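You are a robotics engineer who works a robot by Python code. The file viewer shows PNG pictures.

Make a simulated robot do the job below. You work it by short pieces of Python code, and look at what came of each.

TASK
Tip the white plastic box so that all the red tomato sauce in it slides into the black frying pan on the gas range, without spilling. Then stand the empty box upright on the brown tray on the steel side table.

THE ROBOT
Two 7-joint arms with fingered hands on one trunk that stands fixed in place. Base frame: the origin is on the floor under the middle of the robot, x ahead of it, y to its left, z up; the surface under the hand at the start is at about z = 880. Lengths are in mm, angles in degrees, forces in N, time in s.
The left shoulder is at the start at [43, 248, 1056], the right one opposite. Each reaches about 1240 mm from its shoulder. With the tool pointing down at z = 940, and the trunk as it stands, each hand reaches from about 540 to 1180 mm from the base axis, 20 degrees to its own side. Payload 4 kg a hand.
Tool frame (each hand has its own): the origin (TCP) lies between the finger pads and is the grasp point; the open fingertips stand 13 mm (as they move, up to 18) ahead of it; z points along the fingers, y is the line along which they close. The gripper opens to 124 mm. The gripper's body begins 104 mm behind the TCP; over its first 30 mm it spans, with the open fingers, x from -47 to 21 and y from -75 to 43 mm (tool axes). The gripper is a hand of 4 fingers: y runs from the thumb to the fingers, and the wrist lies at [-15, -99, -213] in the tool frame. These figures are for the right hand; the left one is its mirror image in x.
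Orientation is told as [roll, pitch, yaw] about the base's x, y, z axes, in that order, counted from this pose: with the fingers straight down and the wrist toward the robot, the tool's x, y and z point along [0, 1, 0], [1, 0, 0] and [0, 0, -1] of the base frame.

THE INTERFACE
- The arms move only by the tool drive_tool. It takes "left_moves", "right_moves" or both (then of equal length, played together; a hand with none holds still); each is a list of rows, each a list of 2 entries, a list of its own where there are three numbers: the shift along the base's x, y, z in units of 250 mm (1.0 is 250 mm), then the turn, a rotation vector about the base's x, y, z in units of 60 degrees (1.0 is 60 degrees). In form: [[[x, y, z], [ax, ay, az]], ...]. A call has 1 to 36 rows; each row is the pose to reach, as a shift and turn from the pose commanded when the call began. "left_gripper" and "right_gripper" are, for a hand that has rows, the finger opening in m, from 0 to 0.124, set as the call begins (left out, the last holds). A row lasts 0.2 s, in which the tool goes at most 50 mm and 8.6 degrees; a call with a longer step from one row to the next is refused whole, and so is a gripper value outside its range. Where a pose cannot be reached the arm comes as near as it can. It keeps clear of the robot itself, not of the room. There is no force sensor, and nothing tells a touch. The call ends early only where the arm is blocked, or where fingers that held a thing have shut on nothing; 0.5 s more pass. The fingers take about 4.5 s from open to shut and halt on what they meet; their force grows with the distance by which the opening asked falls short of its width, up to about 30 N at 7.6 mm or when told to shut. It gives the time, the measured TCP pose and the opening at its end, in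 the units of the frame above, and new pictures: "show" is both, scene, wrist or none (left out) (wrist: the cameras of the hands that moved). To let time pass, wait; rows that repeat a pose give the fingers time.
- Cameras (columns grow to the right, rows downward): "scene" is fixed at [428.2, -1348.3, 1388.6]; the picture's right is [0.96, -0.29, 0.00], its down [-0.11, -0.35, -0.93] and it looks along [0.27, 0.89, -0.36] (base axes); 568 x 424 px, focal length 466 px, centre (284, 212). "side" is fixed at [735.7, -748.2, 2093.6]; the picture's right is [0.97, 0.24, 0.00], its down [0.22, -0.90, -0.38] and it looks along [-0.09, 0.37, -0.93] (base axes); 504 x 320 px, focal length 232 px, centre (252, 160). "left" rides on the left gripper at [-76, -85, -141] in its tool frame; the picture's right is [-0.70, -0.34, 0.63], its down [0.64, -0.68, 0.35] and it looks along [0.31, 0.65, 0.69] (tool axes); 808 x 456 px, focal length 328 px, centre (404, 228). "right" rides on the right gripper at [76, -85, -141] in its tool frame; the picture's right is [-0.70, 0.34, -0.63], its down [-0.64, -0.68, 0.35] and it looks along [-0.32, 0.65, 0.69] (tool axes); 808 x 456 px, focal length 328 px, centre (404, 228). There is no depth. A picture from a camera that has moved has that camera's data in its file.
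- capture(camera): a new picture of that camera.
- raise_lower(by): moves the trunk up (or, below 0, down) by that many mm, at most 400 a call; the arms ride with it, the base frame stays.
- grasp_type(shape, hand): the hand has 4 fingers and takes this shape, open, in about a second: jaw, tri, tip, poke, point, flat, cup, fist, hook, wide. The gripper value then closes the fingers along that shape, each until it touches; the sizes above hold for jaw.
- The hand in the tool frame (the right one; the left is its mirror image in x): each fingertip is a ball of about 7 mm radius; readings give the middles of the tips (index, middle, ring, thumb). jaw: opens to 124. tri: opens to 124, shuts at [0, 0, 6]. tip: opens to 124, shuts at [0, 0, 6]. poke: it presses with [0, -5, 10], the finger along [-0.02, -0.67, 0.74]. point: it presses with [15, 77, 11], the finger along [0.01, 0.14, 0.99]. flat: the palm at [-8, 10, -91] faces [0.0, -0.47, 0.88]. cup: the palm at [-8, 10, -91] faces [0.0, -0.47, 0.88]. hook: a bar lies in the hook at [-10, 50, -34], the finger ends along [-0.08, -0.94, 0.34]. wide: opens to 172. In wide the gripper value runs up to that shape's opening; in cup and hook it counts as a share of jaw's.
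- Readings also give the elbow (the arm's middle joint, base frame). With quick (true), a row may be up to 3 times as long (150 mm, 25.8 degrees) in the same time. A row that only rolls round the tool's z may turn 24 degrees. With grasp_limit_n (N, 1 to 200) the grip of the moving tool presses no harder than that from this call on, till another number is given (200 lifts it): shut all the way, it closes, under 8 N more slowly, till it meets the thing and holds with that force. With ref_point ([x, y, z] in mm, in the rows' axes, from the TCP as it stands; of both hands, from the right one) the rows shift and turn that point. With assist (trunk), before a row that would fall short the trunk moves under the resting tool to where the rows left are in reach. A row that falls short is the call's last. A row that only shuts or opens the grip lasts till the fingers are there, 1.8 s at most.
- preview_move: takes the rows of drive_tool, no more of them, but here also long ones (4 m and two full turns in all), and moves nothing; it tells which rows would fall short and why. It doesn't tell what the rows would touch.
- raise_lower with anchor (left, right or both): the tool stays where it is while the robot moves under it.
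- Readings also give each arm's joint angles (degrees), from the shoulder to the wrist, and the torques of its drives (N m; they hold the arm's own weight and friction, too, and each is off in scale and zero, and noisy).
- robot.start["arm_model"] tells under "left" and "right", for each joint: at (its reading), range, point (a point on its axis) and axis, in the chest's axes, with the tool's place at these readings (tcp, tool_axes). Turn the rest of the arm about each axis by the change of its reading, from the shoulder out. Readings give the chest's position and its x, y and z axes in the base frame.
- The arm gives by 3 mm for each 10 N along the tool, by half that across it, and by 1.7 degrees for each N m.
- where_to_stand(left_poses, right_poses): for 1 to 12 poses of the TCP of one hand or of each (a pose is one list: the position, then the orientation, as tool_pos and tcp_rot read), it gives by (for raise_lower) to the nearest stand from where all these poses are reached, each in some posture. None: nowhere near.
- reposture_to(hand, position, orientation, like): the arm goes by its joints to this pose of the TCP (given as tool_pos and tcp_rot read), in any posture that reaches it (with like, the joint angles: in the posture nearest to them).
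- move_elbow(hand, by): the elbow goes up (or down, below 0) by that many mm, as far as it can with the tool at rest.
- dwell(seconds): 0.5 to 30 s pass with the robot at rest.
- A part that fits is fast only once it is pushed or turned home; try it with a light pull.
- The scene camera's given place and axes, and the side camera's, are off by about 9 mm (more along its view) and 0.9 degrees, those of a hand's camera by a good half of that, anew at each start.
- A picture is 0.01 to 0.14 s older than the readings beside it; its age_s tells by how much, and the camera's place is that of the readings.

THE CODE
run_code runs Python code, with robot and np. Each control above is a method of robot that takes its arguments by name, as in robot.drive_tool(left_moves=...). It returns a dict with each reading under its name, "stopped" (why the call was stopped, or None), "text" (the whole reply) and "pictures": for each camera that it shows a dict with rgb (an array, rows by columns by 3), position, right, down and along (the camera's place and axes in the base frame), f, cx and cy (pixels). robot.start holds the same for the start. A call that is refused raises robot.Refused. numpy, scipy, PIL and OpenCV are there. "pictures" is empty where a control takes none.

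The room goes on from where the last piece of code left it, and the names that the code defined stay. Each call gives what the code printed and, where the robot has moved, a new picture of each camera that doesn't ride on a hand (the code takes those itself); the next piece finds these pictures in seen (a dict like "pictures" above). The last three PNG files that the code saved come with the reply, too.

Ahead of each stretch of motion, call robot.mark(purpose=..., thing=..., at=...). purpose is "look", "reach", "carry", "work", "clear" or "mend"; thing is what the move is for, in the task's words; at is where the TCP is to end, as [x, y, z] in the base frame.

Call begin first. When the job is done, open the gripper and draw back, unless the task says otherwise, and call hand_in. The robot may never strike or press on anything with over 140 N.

Request:
begin()

```text
The code runs in /workdir/runs/start0.
t: 0.0
left_tool_pos: [705.7, -35.9, 1318.6]
left_tcp_rot: [0.1, 0.1, 0.0]
left_opening: 124.0
left_shape: jaw
left_fingertips: [[-8.0, 69.5, 4.8], [9.2, 69.7, 4.8], [26.5, 69.5, -0.1], [-0.2, -68.9, 0.9]]
left_joint angles: [130.1, 20.1, -75.8, 86.0, -96.8, 101.4, -115.5]
left_joint torques: [52.93, 2.57, 7.58, -2.97, -1.02, -0.45, 1.17]
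left_elbow: [468.6, 395.3, 1321.1]
right_tool_pos: [558.3, -621.6, 1218.1]
right_tcp_rot: [0.1, 0.1, -0.1]
right_opening: 123.8
right_shape: jaw
right_fingertips: [[8.7, 68.9, 5.3], [-9.1, 69.4, 5.8], [-25.7, 69.7, 0.3], [0.4, -68.7, 0.3]]
right_joint angles: [79.0, 71.0, -13.0, 103.3, 78.1, -113.7, 18.3]
right_joint torques: [23.14, 12.98, 11.17, 0.74, -0.19, 0.83, 0.04]
right_elbow: [221.9, -736.2, 1031.5]
trunk travel left (down, up): [-220.0, 258.0]
chest position: [8.7, -3.5, 1060.7]
chest axes: [[0.9865, 0.0004, -0.164], [0.0002, 1.0, 0.0036], [0.164, -0.0036, 0.9865]]
at 0 s; pictures: scene, side
```

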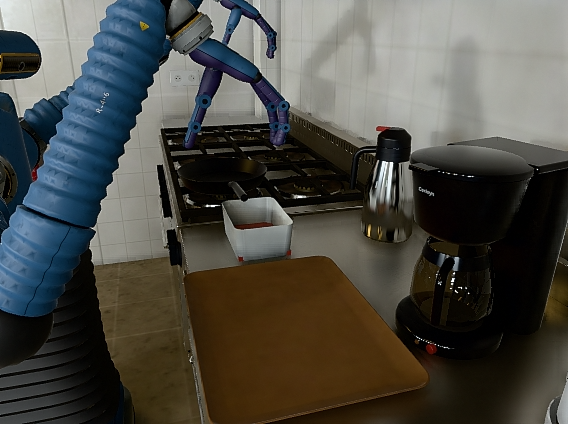

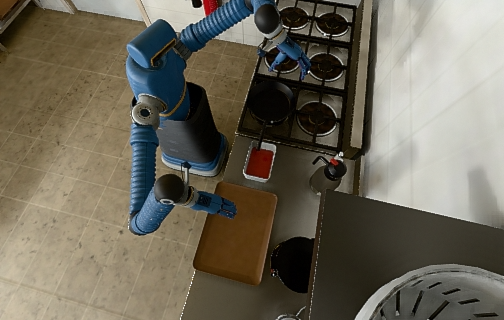

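```python
from PIL import Image
import cv2
print(robot.start.keys())
print(robot.start['arm_model'])
P={}
for c in ['scene','side','left','right']:
    r=robot.capture(camera=c)
    P[c]=r['pictures'][c]
    print(c,{k:v for k,v in P[c].items() if k!='rgb'})
def save(p,name,box=None,s=2):
    im=Image.fromarray(np.asarray(p['rgb']).astype(np.uint8))
    if box: im=im.crop(box)
    im=im.resize((int(im.width*s),int(im.height*s)),Image.LANCZOS)
    im.save(name)
save(P['left'],'l.png',s=1.7);save(P['right'],'r.png',s=1.7)
save(P['scene'],'s.png',(150,110,370,290),5)
```

```text
dict_keys(['stopped', 'text', 't', 'left_tool_pos', 'left_tcp_rot', 'left_opening', 'left_shape', 'left_fingertips', 'left_joint angles', 'left_joint torques', 'left_elbow', 'right_tool_pos', 'right_tcp_rot', 'right_opening', 'right_shape', 'right_fingertips', 'right_joint angles', 'right_joint torques', 'right_elbow', 'trunk travel left (down, up)', 'chest position', 'chest axes', 'pictures', 'arm_model'])
{'left': {'at': [130.09, 20.14, -75.78, 86.02, -96.81, 101.42, -115.47], 'range': [[-66.0, 170.0], [-23.0, 147.0], [-147.0, 147.0], [2.0, 144.0], [-164.0, 164.0], [-115.0, 115.0], [-172.0, 172.0]], 'point': [[34.7, 166.6, 0.8], [34.7, 251.9, 0.5], [146.3, 305.8, 95.2], [410.2, 398.6, 330.9], [458.2, 278.0, 420.8], [505.3, -10.1, 566.9], [545.3, -10.3, 529.2]], 'axis': [[-0.0006, -1.0, 0.0035], [-0.6477, 0.0031, 0.7619], [-0.7155, -0.3461, -0.6069], [0.6922, -0.2334, -0.6829], [-0.1442, 0.8825, -0.4477], [0.6201, 0.4331, 0.6541], [-0.7273, 0.005, 0.6863]], 'slides': [False, False, False, False, False, False, False], 'tcp': [638.7, -26.4, 373.5], 'tool_axes': [[0.0012, 1.0, -0.0059], [0.9858, -0.0002, 0.1679], [0.1679, -0.0061, -0.9858]]}, 'right': {'at': [79.04, 71.03, -12.97, 103.33, 78.13, -113.68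, 18.26], 'range': [[-66.0, 170.0], [-23.0, 147.0], [-147.0, 147.0], [2.0, 144.0], [-164.0, 164.0], [-115.0, 115.0], [-172.0, 172.0]], 'point': [[34.5, -158.9, 1.9], [34.4, -244.3, 2.2], [84.2, -391.8, -6.6], [214.5, -733.4, 6.2], [276.0, -721.6, 151.1], [375.6, -626.2, 447.0], [415.6, -626.5, 409.2]], 'axis': [[-0.0006, -1.0, 0.0035], [-0.1854, -0.0034, -0.9827], [0.319, -0.9461, -0.0569], [-0.8642, -0.315, 0.3925], [0.3052, 0.2921, 0.9064], [0.2138, -0.9485, 0.2337], [0.7273, -0.0051, -0.6863]], 'slides': [False, False, False, False, False, False, False], 'tcp': [509.1, -612.6, 253.3], 'tool_axes': [[0.0013, 1.0, -0.0061], [0.9858, -0.0002, 0.1678], [0.1678, -0.0062, -0.9858]]}}
scene {'position': array([  428.2, -1348.3,  1388.6]), 'right': array([ 0.9566, -0.2913,  0.    ]), 'down': array([-0.1052, -0.3457, -0.9324]), 'along': array([ 0.2716,  0.892 , -0.3613]), 'f': 465.7, 'cx': 284.0, 'cy': 212.0, 'age_s': 0.095}
side {'position': array([ 735.7, -748.2, 2093.6]), 'right': array([0.9716, 0.2366, 0.    ]), 'down': array([ 0.2191, -0.9   , -0.3768]), 'along': array([-0.0891,  0.3661, -0.9263]), 'f': 232.5, 'cx': 252.0, 'cy': 160.0, 'age_s': 0.094}
left {'position': array([ 622. , -112.2, 1459.7]), 'right': array([-0.337 , -0.6954, -0.6347]), 'down': array([-0.6818,  0.6451, -0.3448]), 'along': array([ 0.6493,  0.3165, -0.6916]), 'f': 328.0, 'cx': 404.0, 'cy': 228.0, 'age_s': 0.101}
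right {'position': array([ 474. , -544.8, 1358.8]), 'right': array([ 0.3372, -0.697 ,  0.6329]), 'down': array([-0.6819, -0.6443, -0.3462]), 'along': array([ 0.6491, -0.3148, -0.6925]), 'f': 328.0, 'cx': 404.0, 'cy': 228.0, 'age_s': 0.123}
at 0 s; pictures: l.png, r.png, s.png
```

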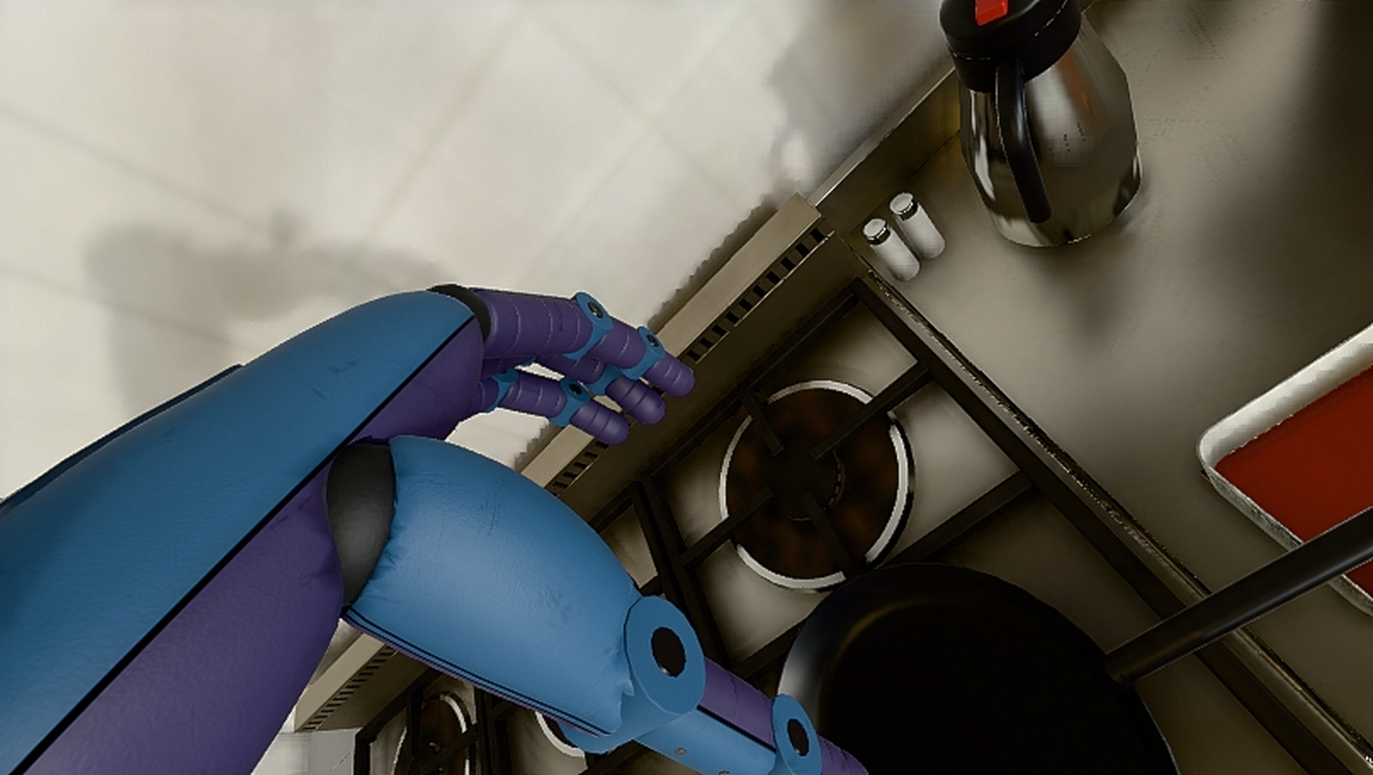

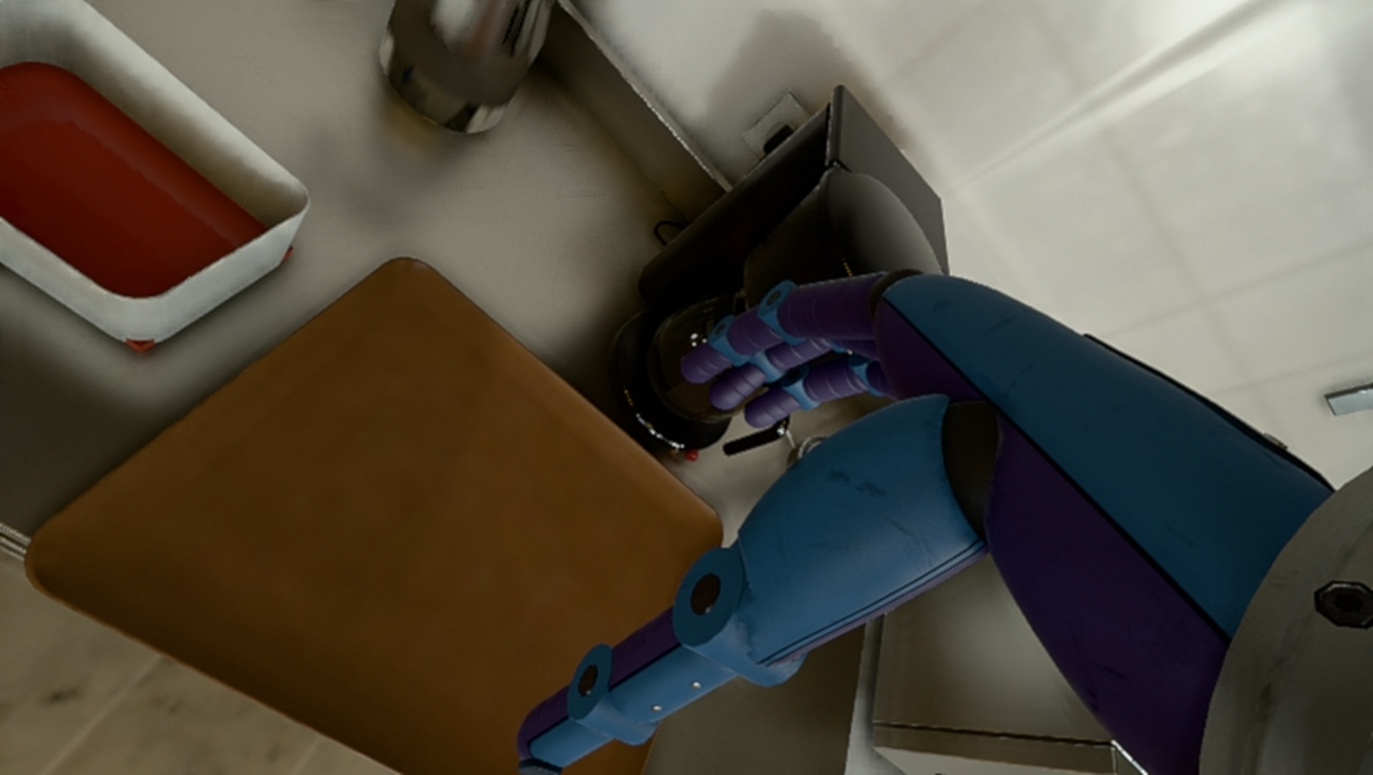

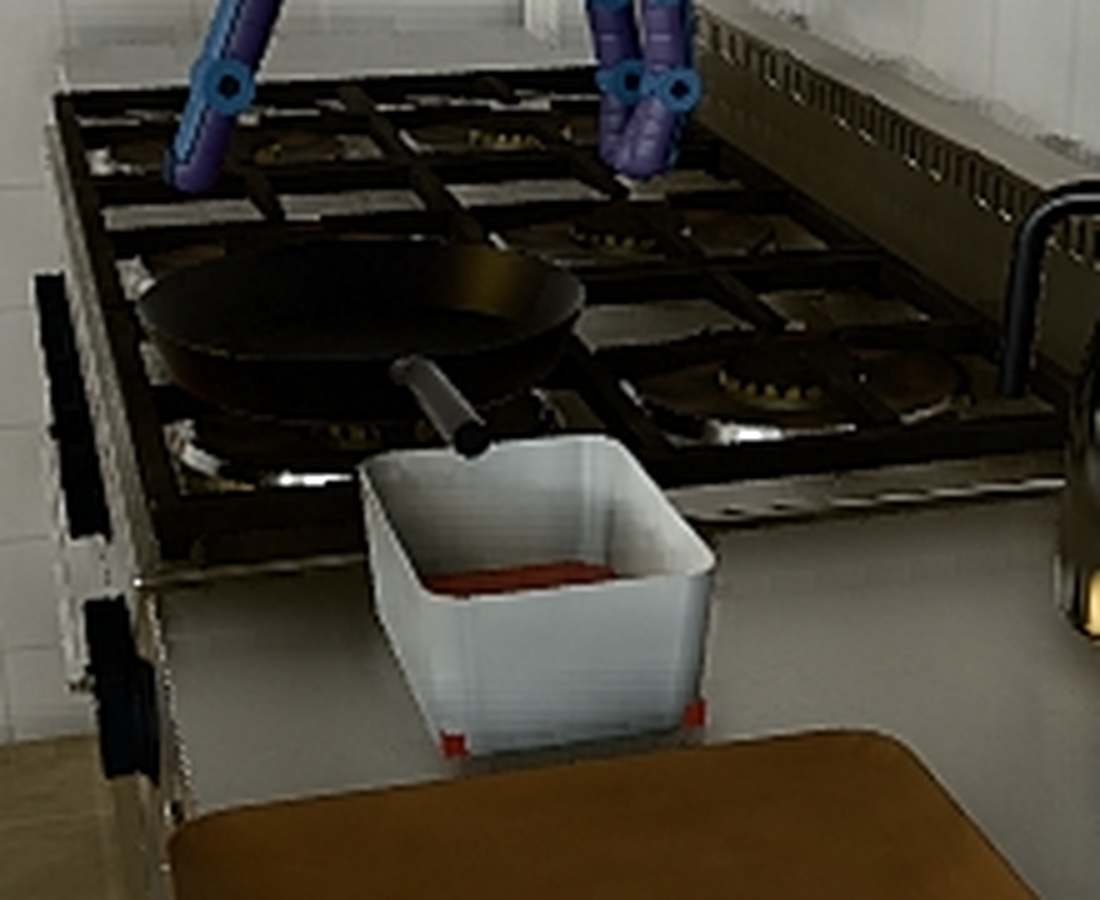

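```python
def bright(p,name,box=None,s=2,g=0.6):
    a=(np.asarray(p['rgb'])/255.)**g*255
    save({'rgb':a},name,box,s)
bright(P['side'],'a.png',(220,70,320,200),9)
bright(P['right'],'b.png',(0,0,240,240),4.5,0.8)
bright(P['left'],'c.png',(440,170,808,456),3.5,0.55)
```

```text
at 0 s; pictures: a.png, b.png, c.png
```

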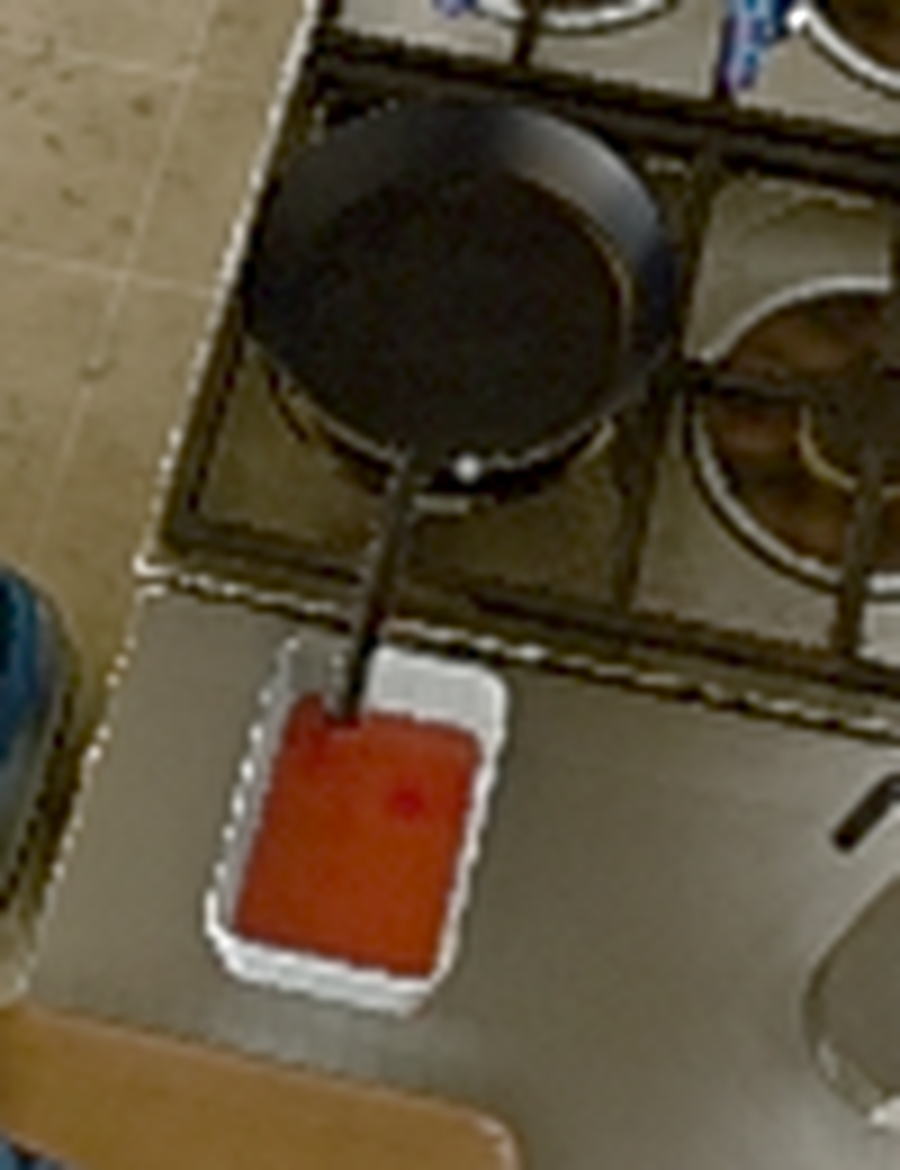

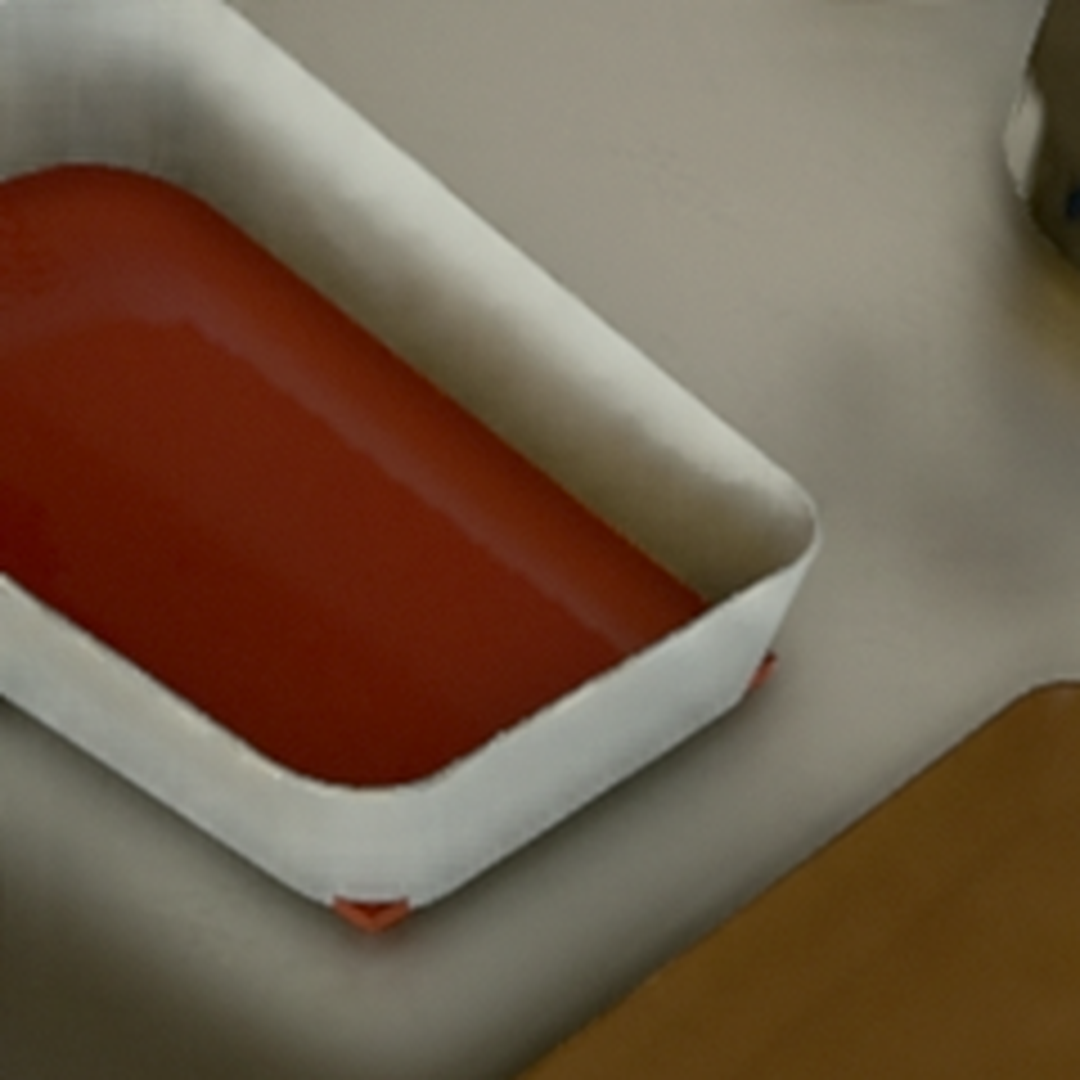

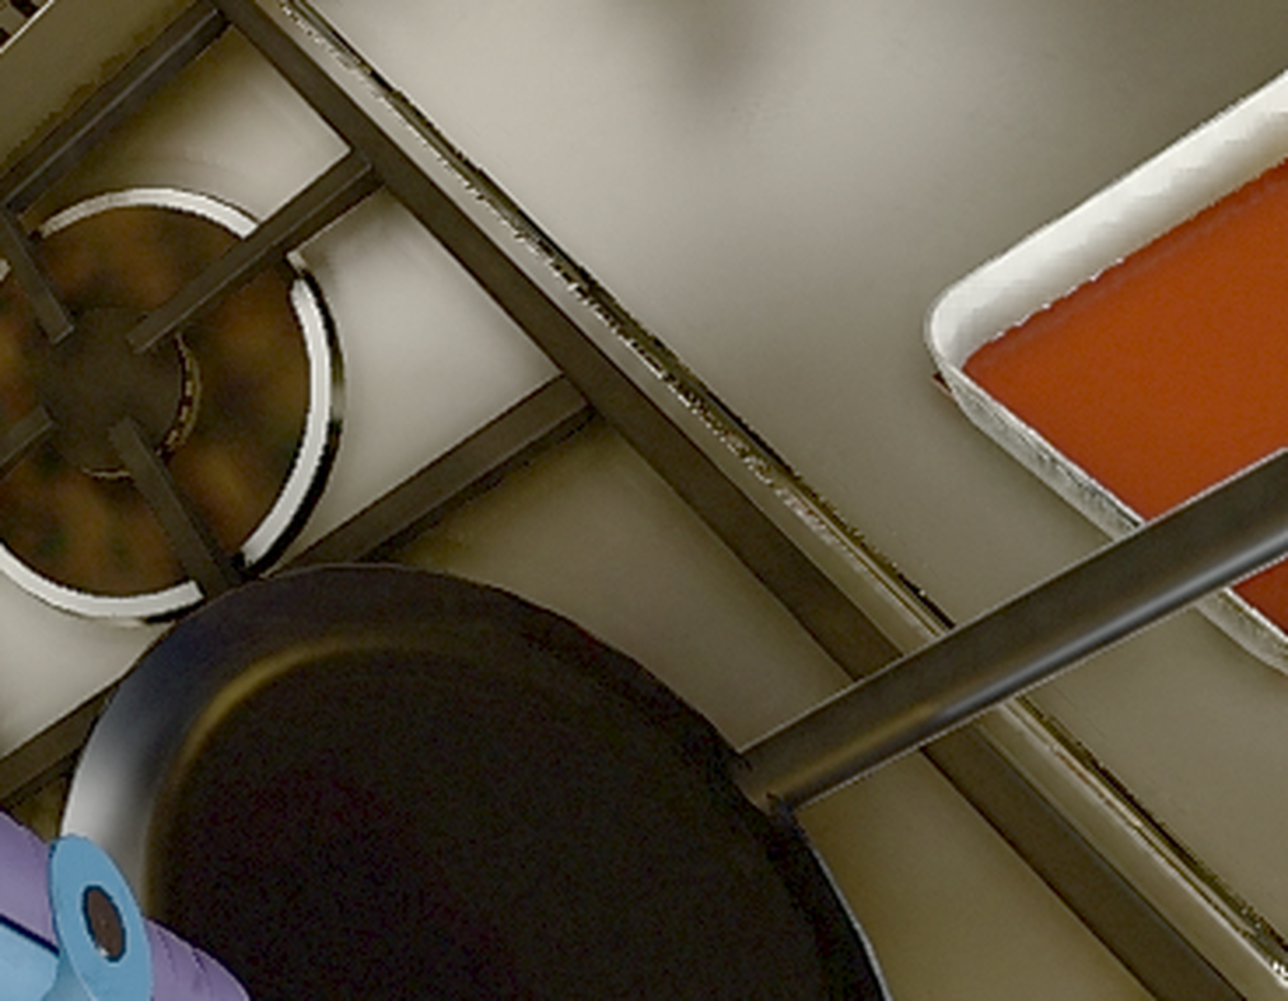

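```python
np.set_printoptions(precision=1,suppress=True)
def ray(p,uv):
    d=p['along']+p['right']*(uv[0]-p['cx'])/p['f']+p['down']*(uv[1]-p['cy'])/p['f']
    return np.array(p['position'],float),d/np.linalg.norm(d)
def onz(p,uv,z):
    o,d=ray(p,uv);return o+d*(z-o[2])/d[2]
def proj(p,X):
    X=np.asarray(X,float)-p['position']
    return np.stack([p['cx']+p['f']*(X@p['right'])/(X@p['along']),p['cy']+p['f']*(X@p['down'])/(X@p['along'])],-1)
def tri(*obs):
    A=np.zeros((3,3));b=np.zeros(3)
    for p,uv in obs:
        o,d=ray(p,uv);M=np.eye(3)-np.outer(d,d);A+=M;b+=M@o
    X=np.linalg.solve(A,b)
    return X,[proj(p,X)-uv for p,uv in obs]
S=lambda x,y:(P['scene'],(150+x/5,110+y/5))
D=lambda x,y:(P['side'],(220+x/9,70+y/9))
Rr=lambda x,y:(P['right'],(x/4.5,y/4.5))
L=lambda x,y:(P['left'],(440+x/3.5,170+y/3.5))
R17=lambda x,y:(P['right'],(x/1.7,y/1.7))
print('red near bottom',tri(S(452,757),Rr(372,932)))
print('red near top',tri(S(452,737),Rr(372,915)))
print('red far top',tri(S(703,702),Rr(776,657)))
print('rim near-left',tri(S(445,596),Rr(370,790),D(215,930)))
print('rim near-right',tri(S(712,567),Rr(817,520),D(435,980)))
print('rim far-right',tri(S(610,438),L(930,325),D(497,672)))
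print('rim far-left',tri(S(368,462),D(295,642)))
print('handle end',tri(S(474,438),D(343,718)))
print('handle root',tri(S(408,370),D(410,460),L(760,785)))
print('tray corner',tri(S(885,735),R17(408,258),D(505,1125)))
print('tray corner2',tri(S(178,825),R17(27,565)))
for z in [880,950,960,970]:
    print(z,[onz(*o,z) for o in [Rr(370,790),Rr(817,520),L(930,325),Rr(0,575),Rr(225,0)]])
```

```text
red near bottom (array([ 608.9, -396.6,  891.5]), [array([-1.5,  0.5]), array([ 3.2, -2.3])])
red near top (array([ 609.2, -396.8,  901.9]), [array([-1.5,  0.5]), array([ 3.3, -2.3])])
red far top (array([ 730.6, -397.6,  902.1]), [array([-1.4,  0.8]), array([ 2.3, -2. ])])
rim near-left (array([ 608.1, -393. ,  971.9]), [array([-2. ,  0.2]), array([-4.4, -6.6]), array([0.2, 1.4])])
rim near-right (array([ 734.5, -390.7,  968.2]), [array([-2.4,  0.9]), array([-1.3, -6.4]), array([0.2, 1.3])])
rim far-right (array([ 730.2, -202.1,  975. ]), [array([-4.7, -1.3]), array([-11.4,  -4. ]), array([0.1, 1.9])])
rim far-left (array([ 608.9, -198.4,  969.7]), [array([-1.2, -0.3]), array([0.5, 0.3])])
handle end (array([ 652.5, -253.8,  997.7]), [array([-2. , -0.4]), array([0.9, 0.5])])
handle root (array([647.3, -71.7, 980.3]), [array([-3.8, -0.9]), array([-0.2,  1.2]), array([-9.9, -7.9])])
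tray corner (array([ 795.9, -447.8,  900. ]), [array([-4.4,  0.5]), array([-0.9, -5.2]), array([0.8, 2. ])])
tray corner2 (array([ 483.1, -456.4,  909.1]), [array([ 0.3, -0.1]), array([-0.7,  0.5])])
880 [array([ 636.6, -365.2,  880. ]), array([ 786.3, -364. ,  880. ]), array([ 739.9, -224.7,  880. ]), array([ 628.9, -285.3,  880. ]), array([ 794.3, -171.3,  880. ])]
950 [array([ 612.9, -391.4,  950. ]), array([ 740.6, -390.4,  950. ]), array([ 725.7, -211.1,  950. ]), array([ 606.3, -323.2,  950. ]), array([ 747.5, -225.9,  950. ])]
960 [array([ 609.5, -395.2,  960. ]), array([ 734.1, -394.2,  960. ]), array([ 723.6, -209.2,  960. ]), array([ 603.1, -328.6,  960. ]), array([ 740.8, -233.7,  960. ])]
970 [array([ 606.1, -398.9,  970. ]), array([ 727.6, -398. ,  970. ]), array([ 721.6, -207.2,  970. ]), array([ 599.8, -334.1,  970. ]), array([ 734.1, -241.5,  970. ])]
at 0 s; pictures: none, as the robot has not moved
```

```python
from scipy.spatial.transform import Rotation as Rot
from PIL import ImageDraw
R0=np.array([[0,1,0],[1,0,0],[0,0,-1.]]).T
def Rtool(rpy): return Rot.from_euler('xyz',rpy,degrees=True).as_matrix()@R0
def rpy_of(R): return Rot.from_matrix(R@R0.T).as_euler('xyz',degrees=True)
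def tips(r,h='right'):
    return np.array(r[h+'_tool_pos'])+np.array(r[h+'_fingertips'])@Rtool(r[h+'_tcp_rot']).T
def overlay(p,name,box,s,pts=(),lines=(),g=0.7):
    a=(np.asarray(p['rgb'])/255.)**g*255
    im=Image.fromarray(a.astype(np.uint8))
    if box is None: box=(0,0,im.width,im.height)
    im=im.crop(box);im=im.resize((int(im.width*s),int(im.height*s)),Image.BICUBIC)
    d=ImageDraw.Draw(im)
    for X in pts:
        u=(proj(p,X)-box[:2])*s; d.ellipse([u[0]-3,u[1]-3,u[0]+3,u[1]+3],outline=(0,255,0))
    for Ln in lines:
        u=(proj(p,Ln)-box[:2])*s; d.line([tuple(x) for x in u],fill=(0,255,0),width=1)
    im.save(name)
# average a few frames for less grain
def avg(c,n=6):
    ps=[robot.capture(camera=c)['pictures'][c] for _ in range(n)]
    q=dict(ps[-1]);q['rgb']=np.mean([x['rgb'] for x in ps],0);return q
st=robot.start
overlay(P['scene'],'a.png',(160,0,320,160),7,list(tips(st))+list(tips(st,'left')))
overlay(P['right'],'b.png',(280,140,600,456),3.5,tips(st))
overlay(P['left'],'c.png',(240,140,560,456),3.5,tips(st,'left'))
```

```text
at 0 s; pictures: a.png, b.png, c.png
```

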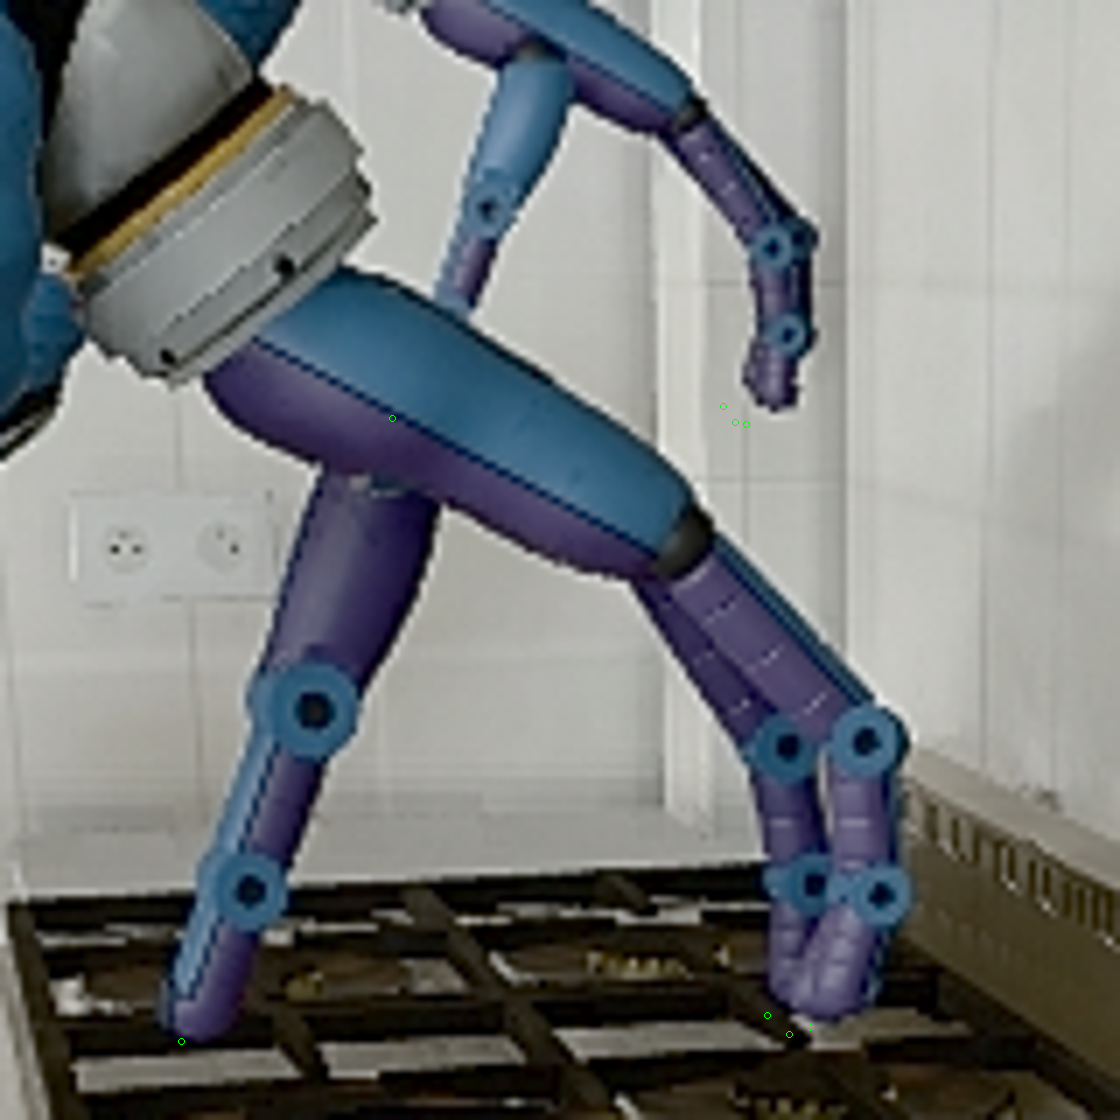

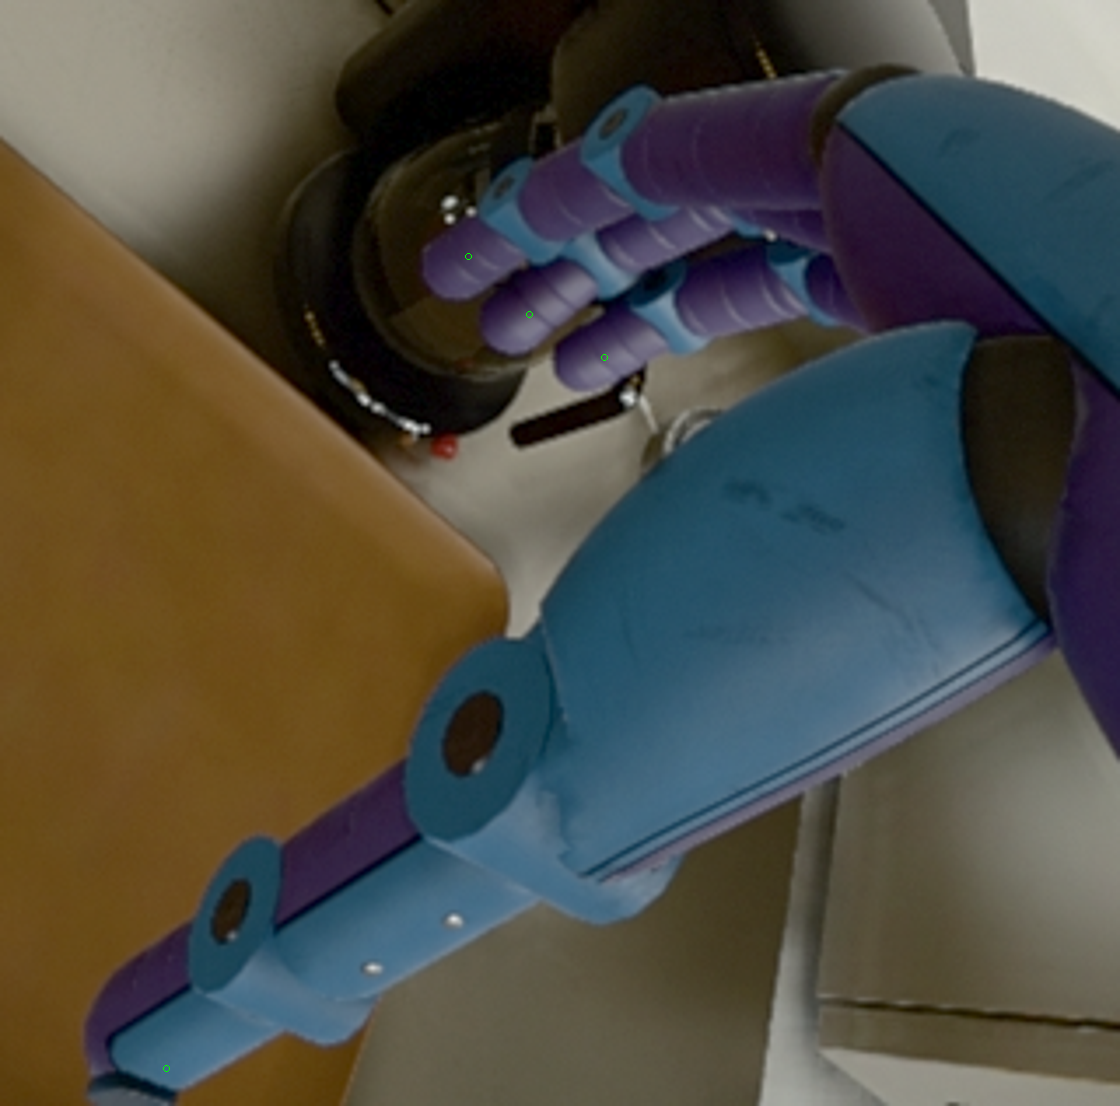

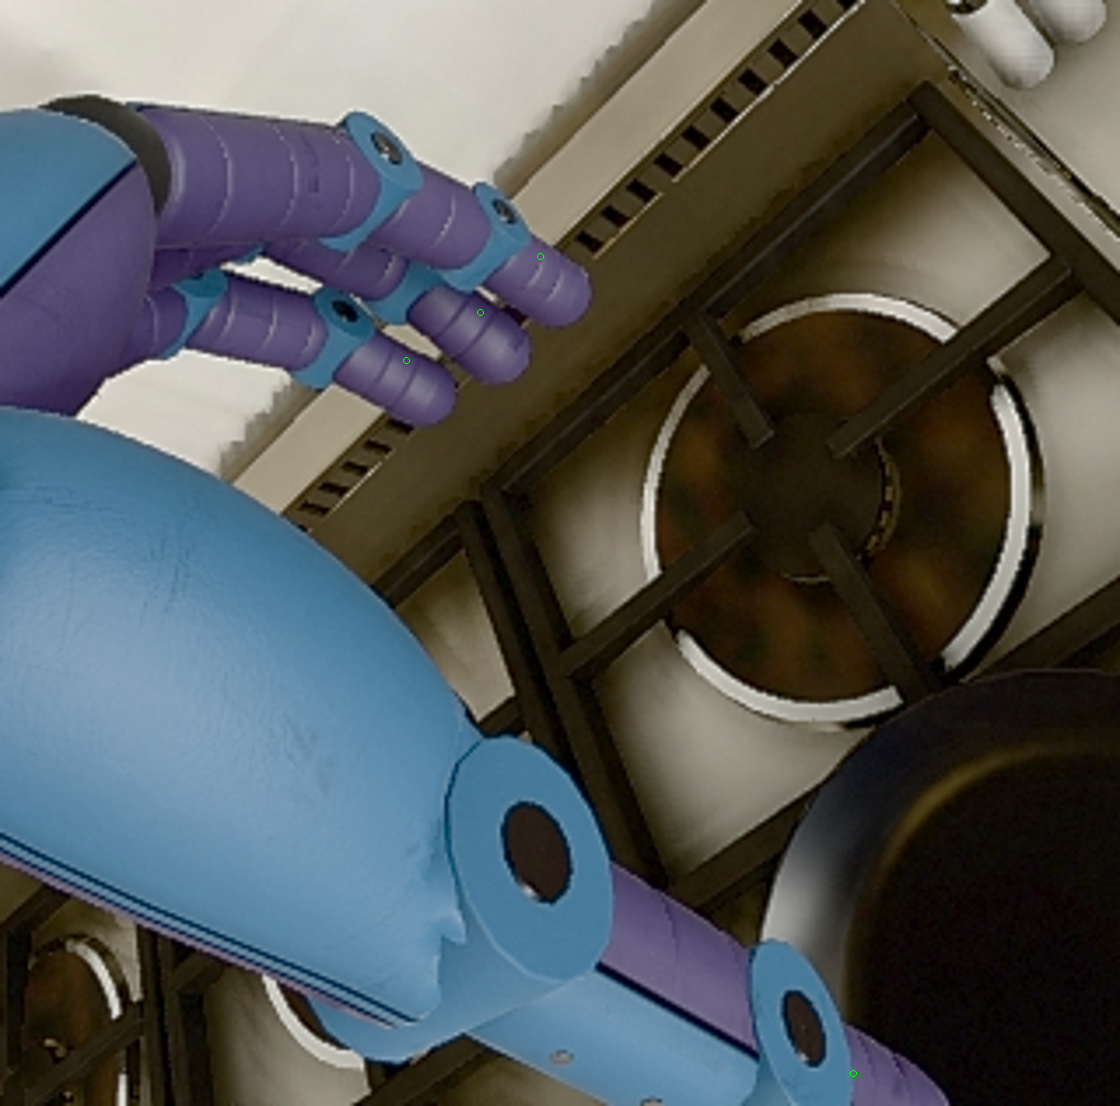

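```python
from scipy.optimize import least_squares
cams=['scene','side','left','right']
def corr(p,c):
    q=dict(p);A=np.stack([p['right'],p['down'],p['along']],1)
    A2=A@Rot.from_rotvec(c[3:],degrees=True).as_matrix()
    q['position']=p['position']+A@c[:3];q['right'],q['down'],q['along']=A2.T;return q
s_=lambda x,y:('scene',(150+x/5,110+y/5)); d_=lambda x,y:('side',(220+x/9,70+y/9))
r_=lambda x,y:('right',(x/4.5,y/4.5)); l_=lambda x,y:('left',(440+x/3.5,170+y/3.5)); r17=lambda x,y:('right',(x/1.7,y/1.7)); l17=lambda x,y:('left',(x/1.7,y/1.7))
TR,TL=tips(st),tips(st,'left')
known=[(('scene',(160+200/7,1003/7)),TR[3]),(('scene',(160+836/7,987/7)),TR[2]),(('scene',(160+772/7,385/7)),TL[0])]
known+=[(('right',(280+x/3.5,140+y/3.5)),T) for (x,y),T in zip([(458,265),(517,319),(591,357)],TR)]
known+=[(('left',(240+x/3.5,140+y/3.5)),T) for (x,y),T in zip([(555,293),(493,348),(418,388)],TL)]
free=[[s_(452,757),r_(372,932)],[s_(452,737),r_(372,915)],[s_(704,702),r_(776,657)],[s_(474,438),d_(343,716)]]
rim=[r_(*x) for x in [(0,577),(140,675),(280,775),(370,792),(440,773),(600,675),(780,572),(819,525),(790,478),(520,250),(228,0)]]
rim+=[l_(*x) for x in [(1285,72),(1120,178),(960,280),(926,325),(945,368),(1040,442),(1140,522),(1280,632)]]
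rim+=[s_(*x) for x in [(361,468),(390,530),(422,588),(460,598),(580,585),(690,574),(716,558),(665,497),(615,440),(590,435),(520,440),(400,451)]]
rim+=[d_(*x) for x in [(208,915),(245,780),(282,655),(400,648),(480,661),(508,690),(480,820),(450,940),(330,960)]]
panr=[s_(*x) for x in [(138,310),(200,268),(300,246),(400,240),(500,249),(584,293),(540,332),(470,350),(300,360),(200,346)]]
panr+=[d_(*x) for x in [(243,290),(290,175),(370,115),(470,100),(580,135),(650,205),(680,290),(650,380),(560,450),(330,425)]]
panr+=[l_(*x) for x in [(62,820),(100,712),(170,632),(270,576),(360,565),(480,585),(620,650),(720,738),(840,880),(888,995)]]
def sd_box(X,b):
    c,s=np.cos(np.radians(b[2])),np.sin(np.radians(b[2]));v=X[:2]-b[:2]
    q=np.abs([c*v[0]+s*v[1],-s*v[0]+c*v[1]])-(b[3:5]-b[5])
    return np.linalg.norm(np.maximum(q,0))+min(max(q),0)-b[5]
def res(x):
    C={c:corr(P[c],x[6*i:6*i+6]) for i,c in enumerate(cams)};o=[]
    for i,c in enumerate(cams):
        k=1 if i<2 else .55
        o+=list(x[6*i:6*i+6]/(np.array([5,5,8,.5,.5,.5])*k))
    b=x[24:31];pn=x[31:35]
    for (c,uv),X in known:o+=list((proj(C[c],X)-uv)/(0.7 if c=='scene' else 1.5))
    for j,f in enumerate(free):
        for c,uv in f:o+=list((proj(C[c],x[35+3*j:38+3*j])-uv)/.6)
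    for c,uv in rim:o.append(sd_box(onz(C[c],uv,b[6]),b)/{'scene':2,'side':3}.get(c,1))
    for c,uv in panr:o.append((np.linalg.norm(onz(C[c],uv,pn[2])[:2]-pn[:2])-pn[3])/{'scene':4,'side':4}.get(c,1))
    return np.array(o)
x0=np.r_[np.zeros(24),668,-298,0,68,100,18,968,645,60,985,135,609,-396,891,609,-396,901,730,-397,902,652,-253,997]
f=least_squares(res,x0);x=f.x;sd=np.sqrt(np.diag(np.linalg.inv(f.jac.T@f.jac)))
print(f.cost,len(f.fun));print(np.round(x[:24].reshape(4,6),2));print('box',x[24:31],sd[24:31]);print('pan',x[31:35],sd[31:35]);print(x[35:].reshape(-1,3))
CC={c:x[6*i:6*i+6] for i,c in enumerate(cams)};C={c:corr(P[c],CC[c]) for c in cams}
B=x[24:31].copy();PAN=x[31:35].copy()
def T(*o):return tri(*[(C[c],uv) for c,uv in o])
def Z(o,z):return onz(C[o[0]],o[1],z)
print('handle root',T(s_(408,370),d_(410,460),l_(760,785)))
print('tray',T(s_(885,735),r17(408,258),d_(505,1125)),T(s_(178,825),r17(27,565)))
for z in [885,895,905]:
    print(z,[Z(o,z) for o in [r17(408,258),r17(27,565),r17(220,388),r17(722,525),('scene',(428,378)),('scene',(328,257)),('scene',(186,275)),('side',(194,267)),('side',(258,285))]])
for z in [895,905,915,925]:
    print('sauce',z,[Z(o,z) for o in [r_(470,410),r_(700,600),l_(1130,258),s_(500,570),r_(0,183)]])
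```

```text
24.660444573740854 128
[[-1.4  5.1  9.  -0.2 -0.3 -0.2]
 [-0.3  3.2  0.  -0.5 -0.1 -0.2]
 [-2.7 -4.5  4.6  0.4  0.   0.3]
 [ 1.8 -0.1 -4.   0.1  0.  -0.3]]
box [ 667.5 -300.9   -0.1   68.8   99.4   19.   964.6] [1.4 1.7 0.3 0.5 0.8 1.6 1.8]
pan [647.5  63.1 973.8 137.7] [1.8 2.3 2.3 0.8]
[[ 606.2 -393.5  882.8]
 [ 606.5 -393.6  893.1]
 [ 729.  -395.1  895.6]
 [ 647.9 -264.   991. ]]
handle root (array([646.9, -73.5, 967.4]), [array([-0.9,  0. ]), array([ 0.4, -0. ]), array([ 0.5, -0.9])])
tray (array([ 793.1, -453. ,  896.7]), [array([-1.6,  0. ]), array([ 0.5, -0.1]), array([0.5, 0.3])]) (array([ 479.6, -455.1,  900.5]), [array([ 0.9, -0.2]), array([-2.5,  1.8])])
885 [array([ 800.3, -450.3,  885. ]), array([ 481.9, -452.2,  885. ]), array([ 614.7, -440.7,  885. ]), array([ 799.6, -880.6,  885. ]), array([ 803.9, -857.1,  885. ]), array([ 807.8, -433. ,  885. ]), array([ 480.1, -426.7,  885. ]), array([ 484.5, -880.8,  885. ]), array([ 795.4, -881.4,  885. ])]
895 [array([ 793.5, -452.3,  895. ]), array([ 481.7, -454.2,  895. ]), array([ 611.7, -442.9,  895. ]), array([ 792.7, -873.5,  895. ]), array([ 796.4, -866.9,  895. ]), array([ 800.2, -451.4,  895. ]), array([ 479.1, -445.2,  895. ]), array([ 486.5, -879.7,  895. ]), array([ 795. , -880.3,  895. ])]
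905 [array([ 786.6, -454.3,  905. ]), array([ 481.5, -456.1,  905. ]), array([ 608.7, -445.1,  905. ]), array([ 785.9, -866.5,  905. ]), array([ 788.8, -876.6,  905. ]), array([ 792.5, -469.7,  905. ]), array([ 478. , -463.6,  905. ]), array([ 488.6, -878.6,  905. ]), array([ 794.5, -879.2,  905. ])]
sauce 895 [array([ 730.6, -300. ,  895. ]), array([ 728.7, -371. ,  895. ]), array([ 729. , -278.4,  895. ]), array([ 671.1, -210. ,  895. ]), array([ 698.9, -211.1,  895. ])]
sauce 905 [array([ 725.1, -305.2,  905. ]), array([ 723.3, -374.7,  905. ]), array([ 727.2, -275.5,  905. ]), array([ 666.2, -233.3,  905. ]), array([ 694.1, -218.3,  905. ])]
sauce 915 [array([ 719.5, -310.4,  915. ]), array([ 717.8, -378.4,  915. ]), array([ 725.5, -272.5,  915. ]), array([ 661.2, -256.6,  915. ]), array([ 689.2, -225.4,  915. ])]
sauce 925 [array([ 714. , -315.7,  925. ]), array([ 712.3, -382.1,  925. ]), array([ 723.7, -269.6,  925. ]), array([ 656.2, -279.9,  925. ]), array([ 684.4, -232.5,  925. ])]
at 0 s; pictures: none, as the robot has not moved
```

```python
robot.mark(purpose='reach',thing='white plastic box',at=[665,-305,948])
r=robot.grasp_type(shape='wide',hand='right');print(r['text'])
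W={c:corr(robot.capture(camera=c)['pictures'][c],CC[c]) for c in ['scene','right']}
overlay(W['scene'],'a.png',(160,0,320,160),7,list(tips(r)))
overlay(W['right'],'b.png',(280,140,600,456),3.5,tips(r))
```

```text
t: 0.9
left_tool_pos: [705.6, -35.6, 1318.9]
left_tcp_rot: [0.1, 0.1, 0.0]
left_opening: 124.0
left_shape: jaw
left_fingertips: [[-8.0, 69.5, 4.8], [9.2, 69.7, 4.8], [26.5, 69.5, -0.1], [-0.2, -68.9, 0.9]]
left_joint angles: [130.1, 20.1, -75.8, 86.0, -96.8, 101.5, -115.5]
left_joint torques: [53.19, 2.14, 7.21, -2.82, -0.98, -0.51, 1.12]
left_elbow: [467.2, 395.8, 1320.7]
right_tool_pos: [558.1, -621.2, 1217.9]
right_tcp_rot: [0.1, 0.1, -0.1]
right_opening: 171.0
right_shape: wide
right_fingertips: [[7.2, 92.7, -12.0], [-9.0, 92.0, -10.6], [-26.1, 92.5, -15.5], [0.0, -90.9, -15.2]]
right_joint angles: [79.0, 71.1, -12.9, 103.4, 78.2, -113.7, 18.3]
right_joint torques: [23.04, 13.3, 10.78, 0.43, -0.25, 0.83, -0.03]
right_elbow: [221.9, -736.2, 1031.5]
trunk travel left (down, up): [-220.0, 258.0]
chest position: [8.8, -3.5, 1060.7]
chest axes: [[0.9865, 0.0006, -0.1639], [0.0, 1.0, 0.0036], [0.164, -0.0035, 0.9865]]
at 1 s; pictures: scene, side, a.png, b.png
```

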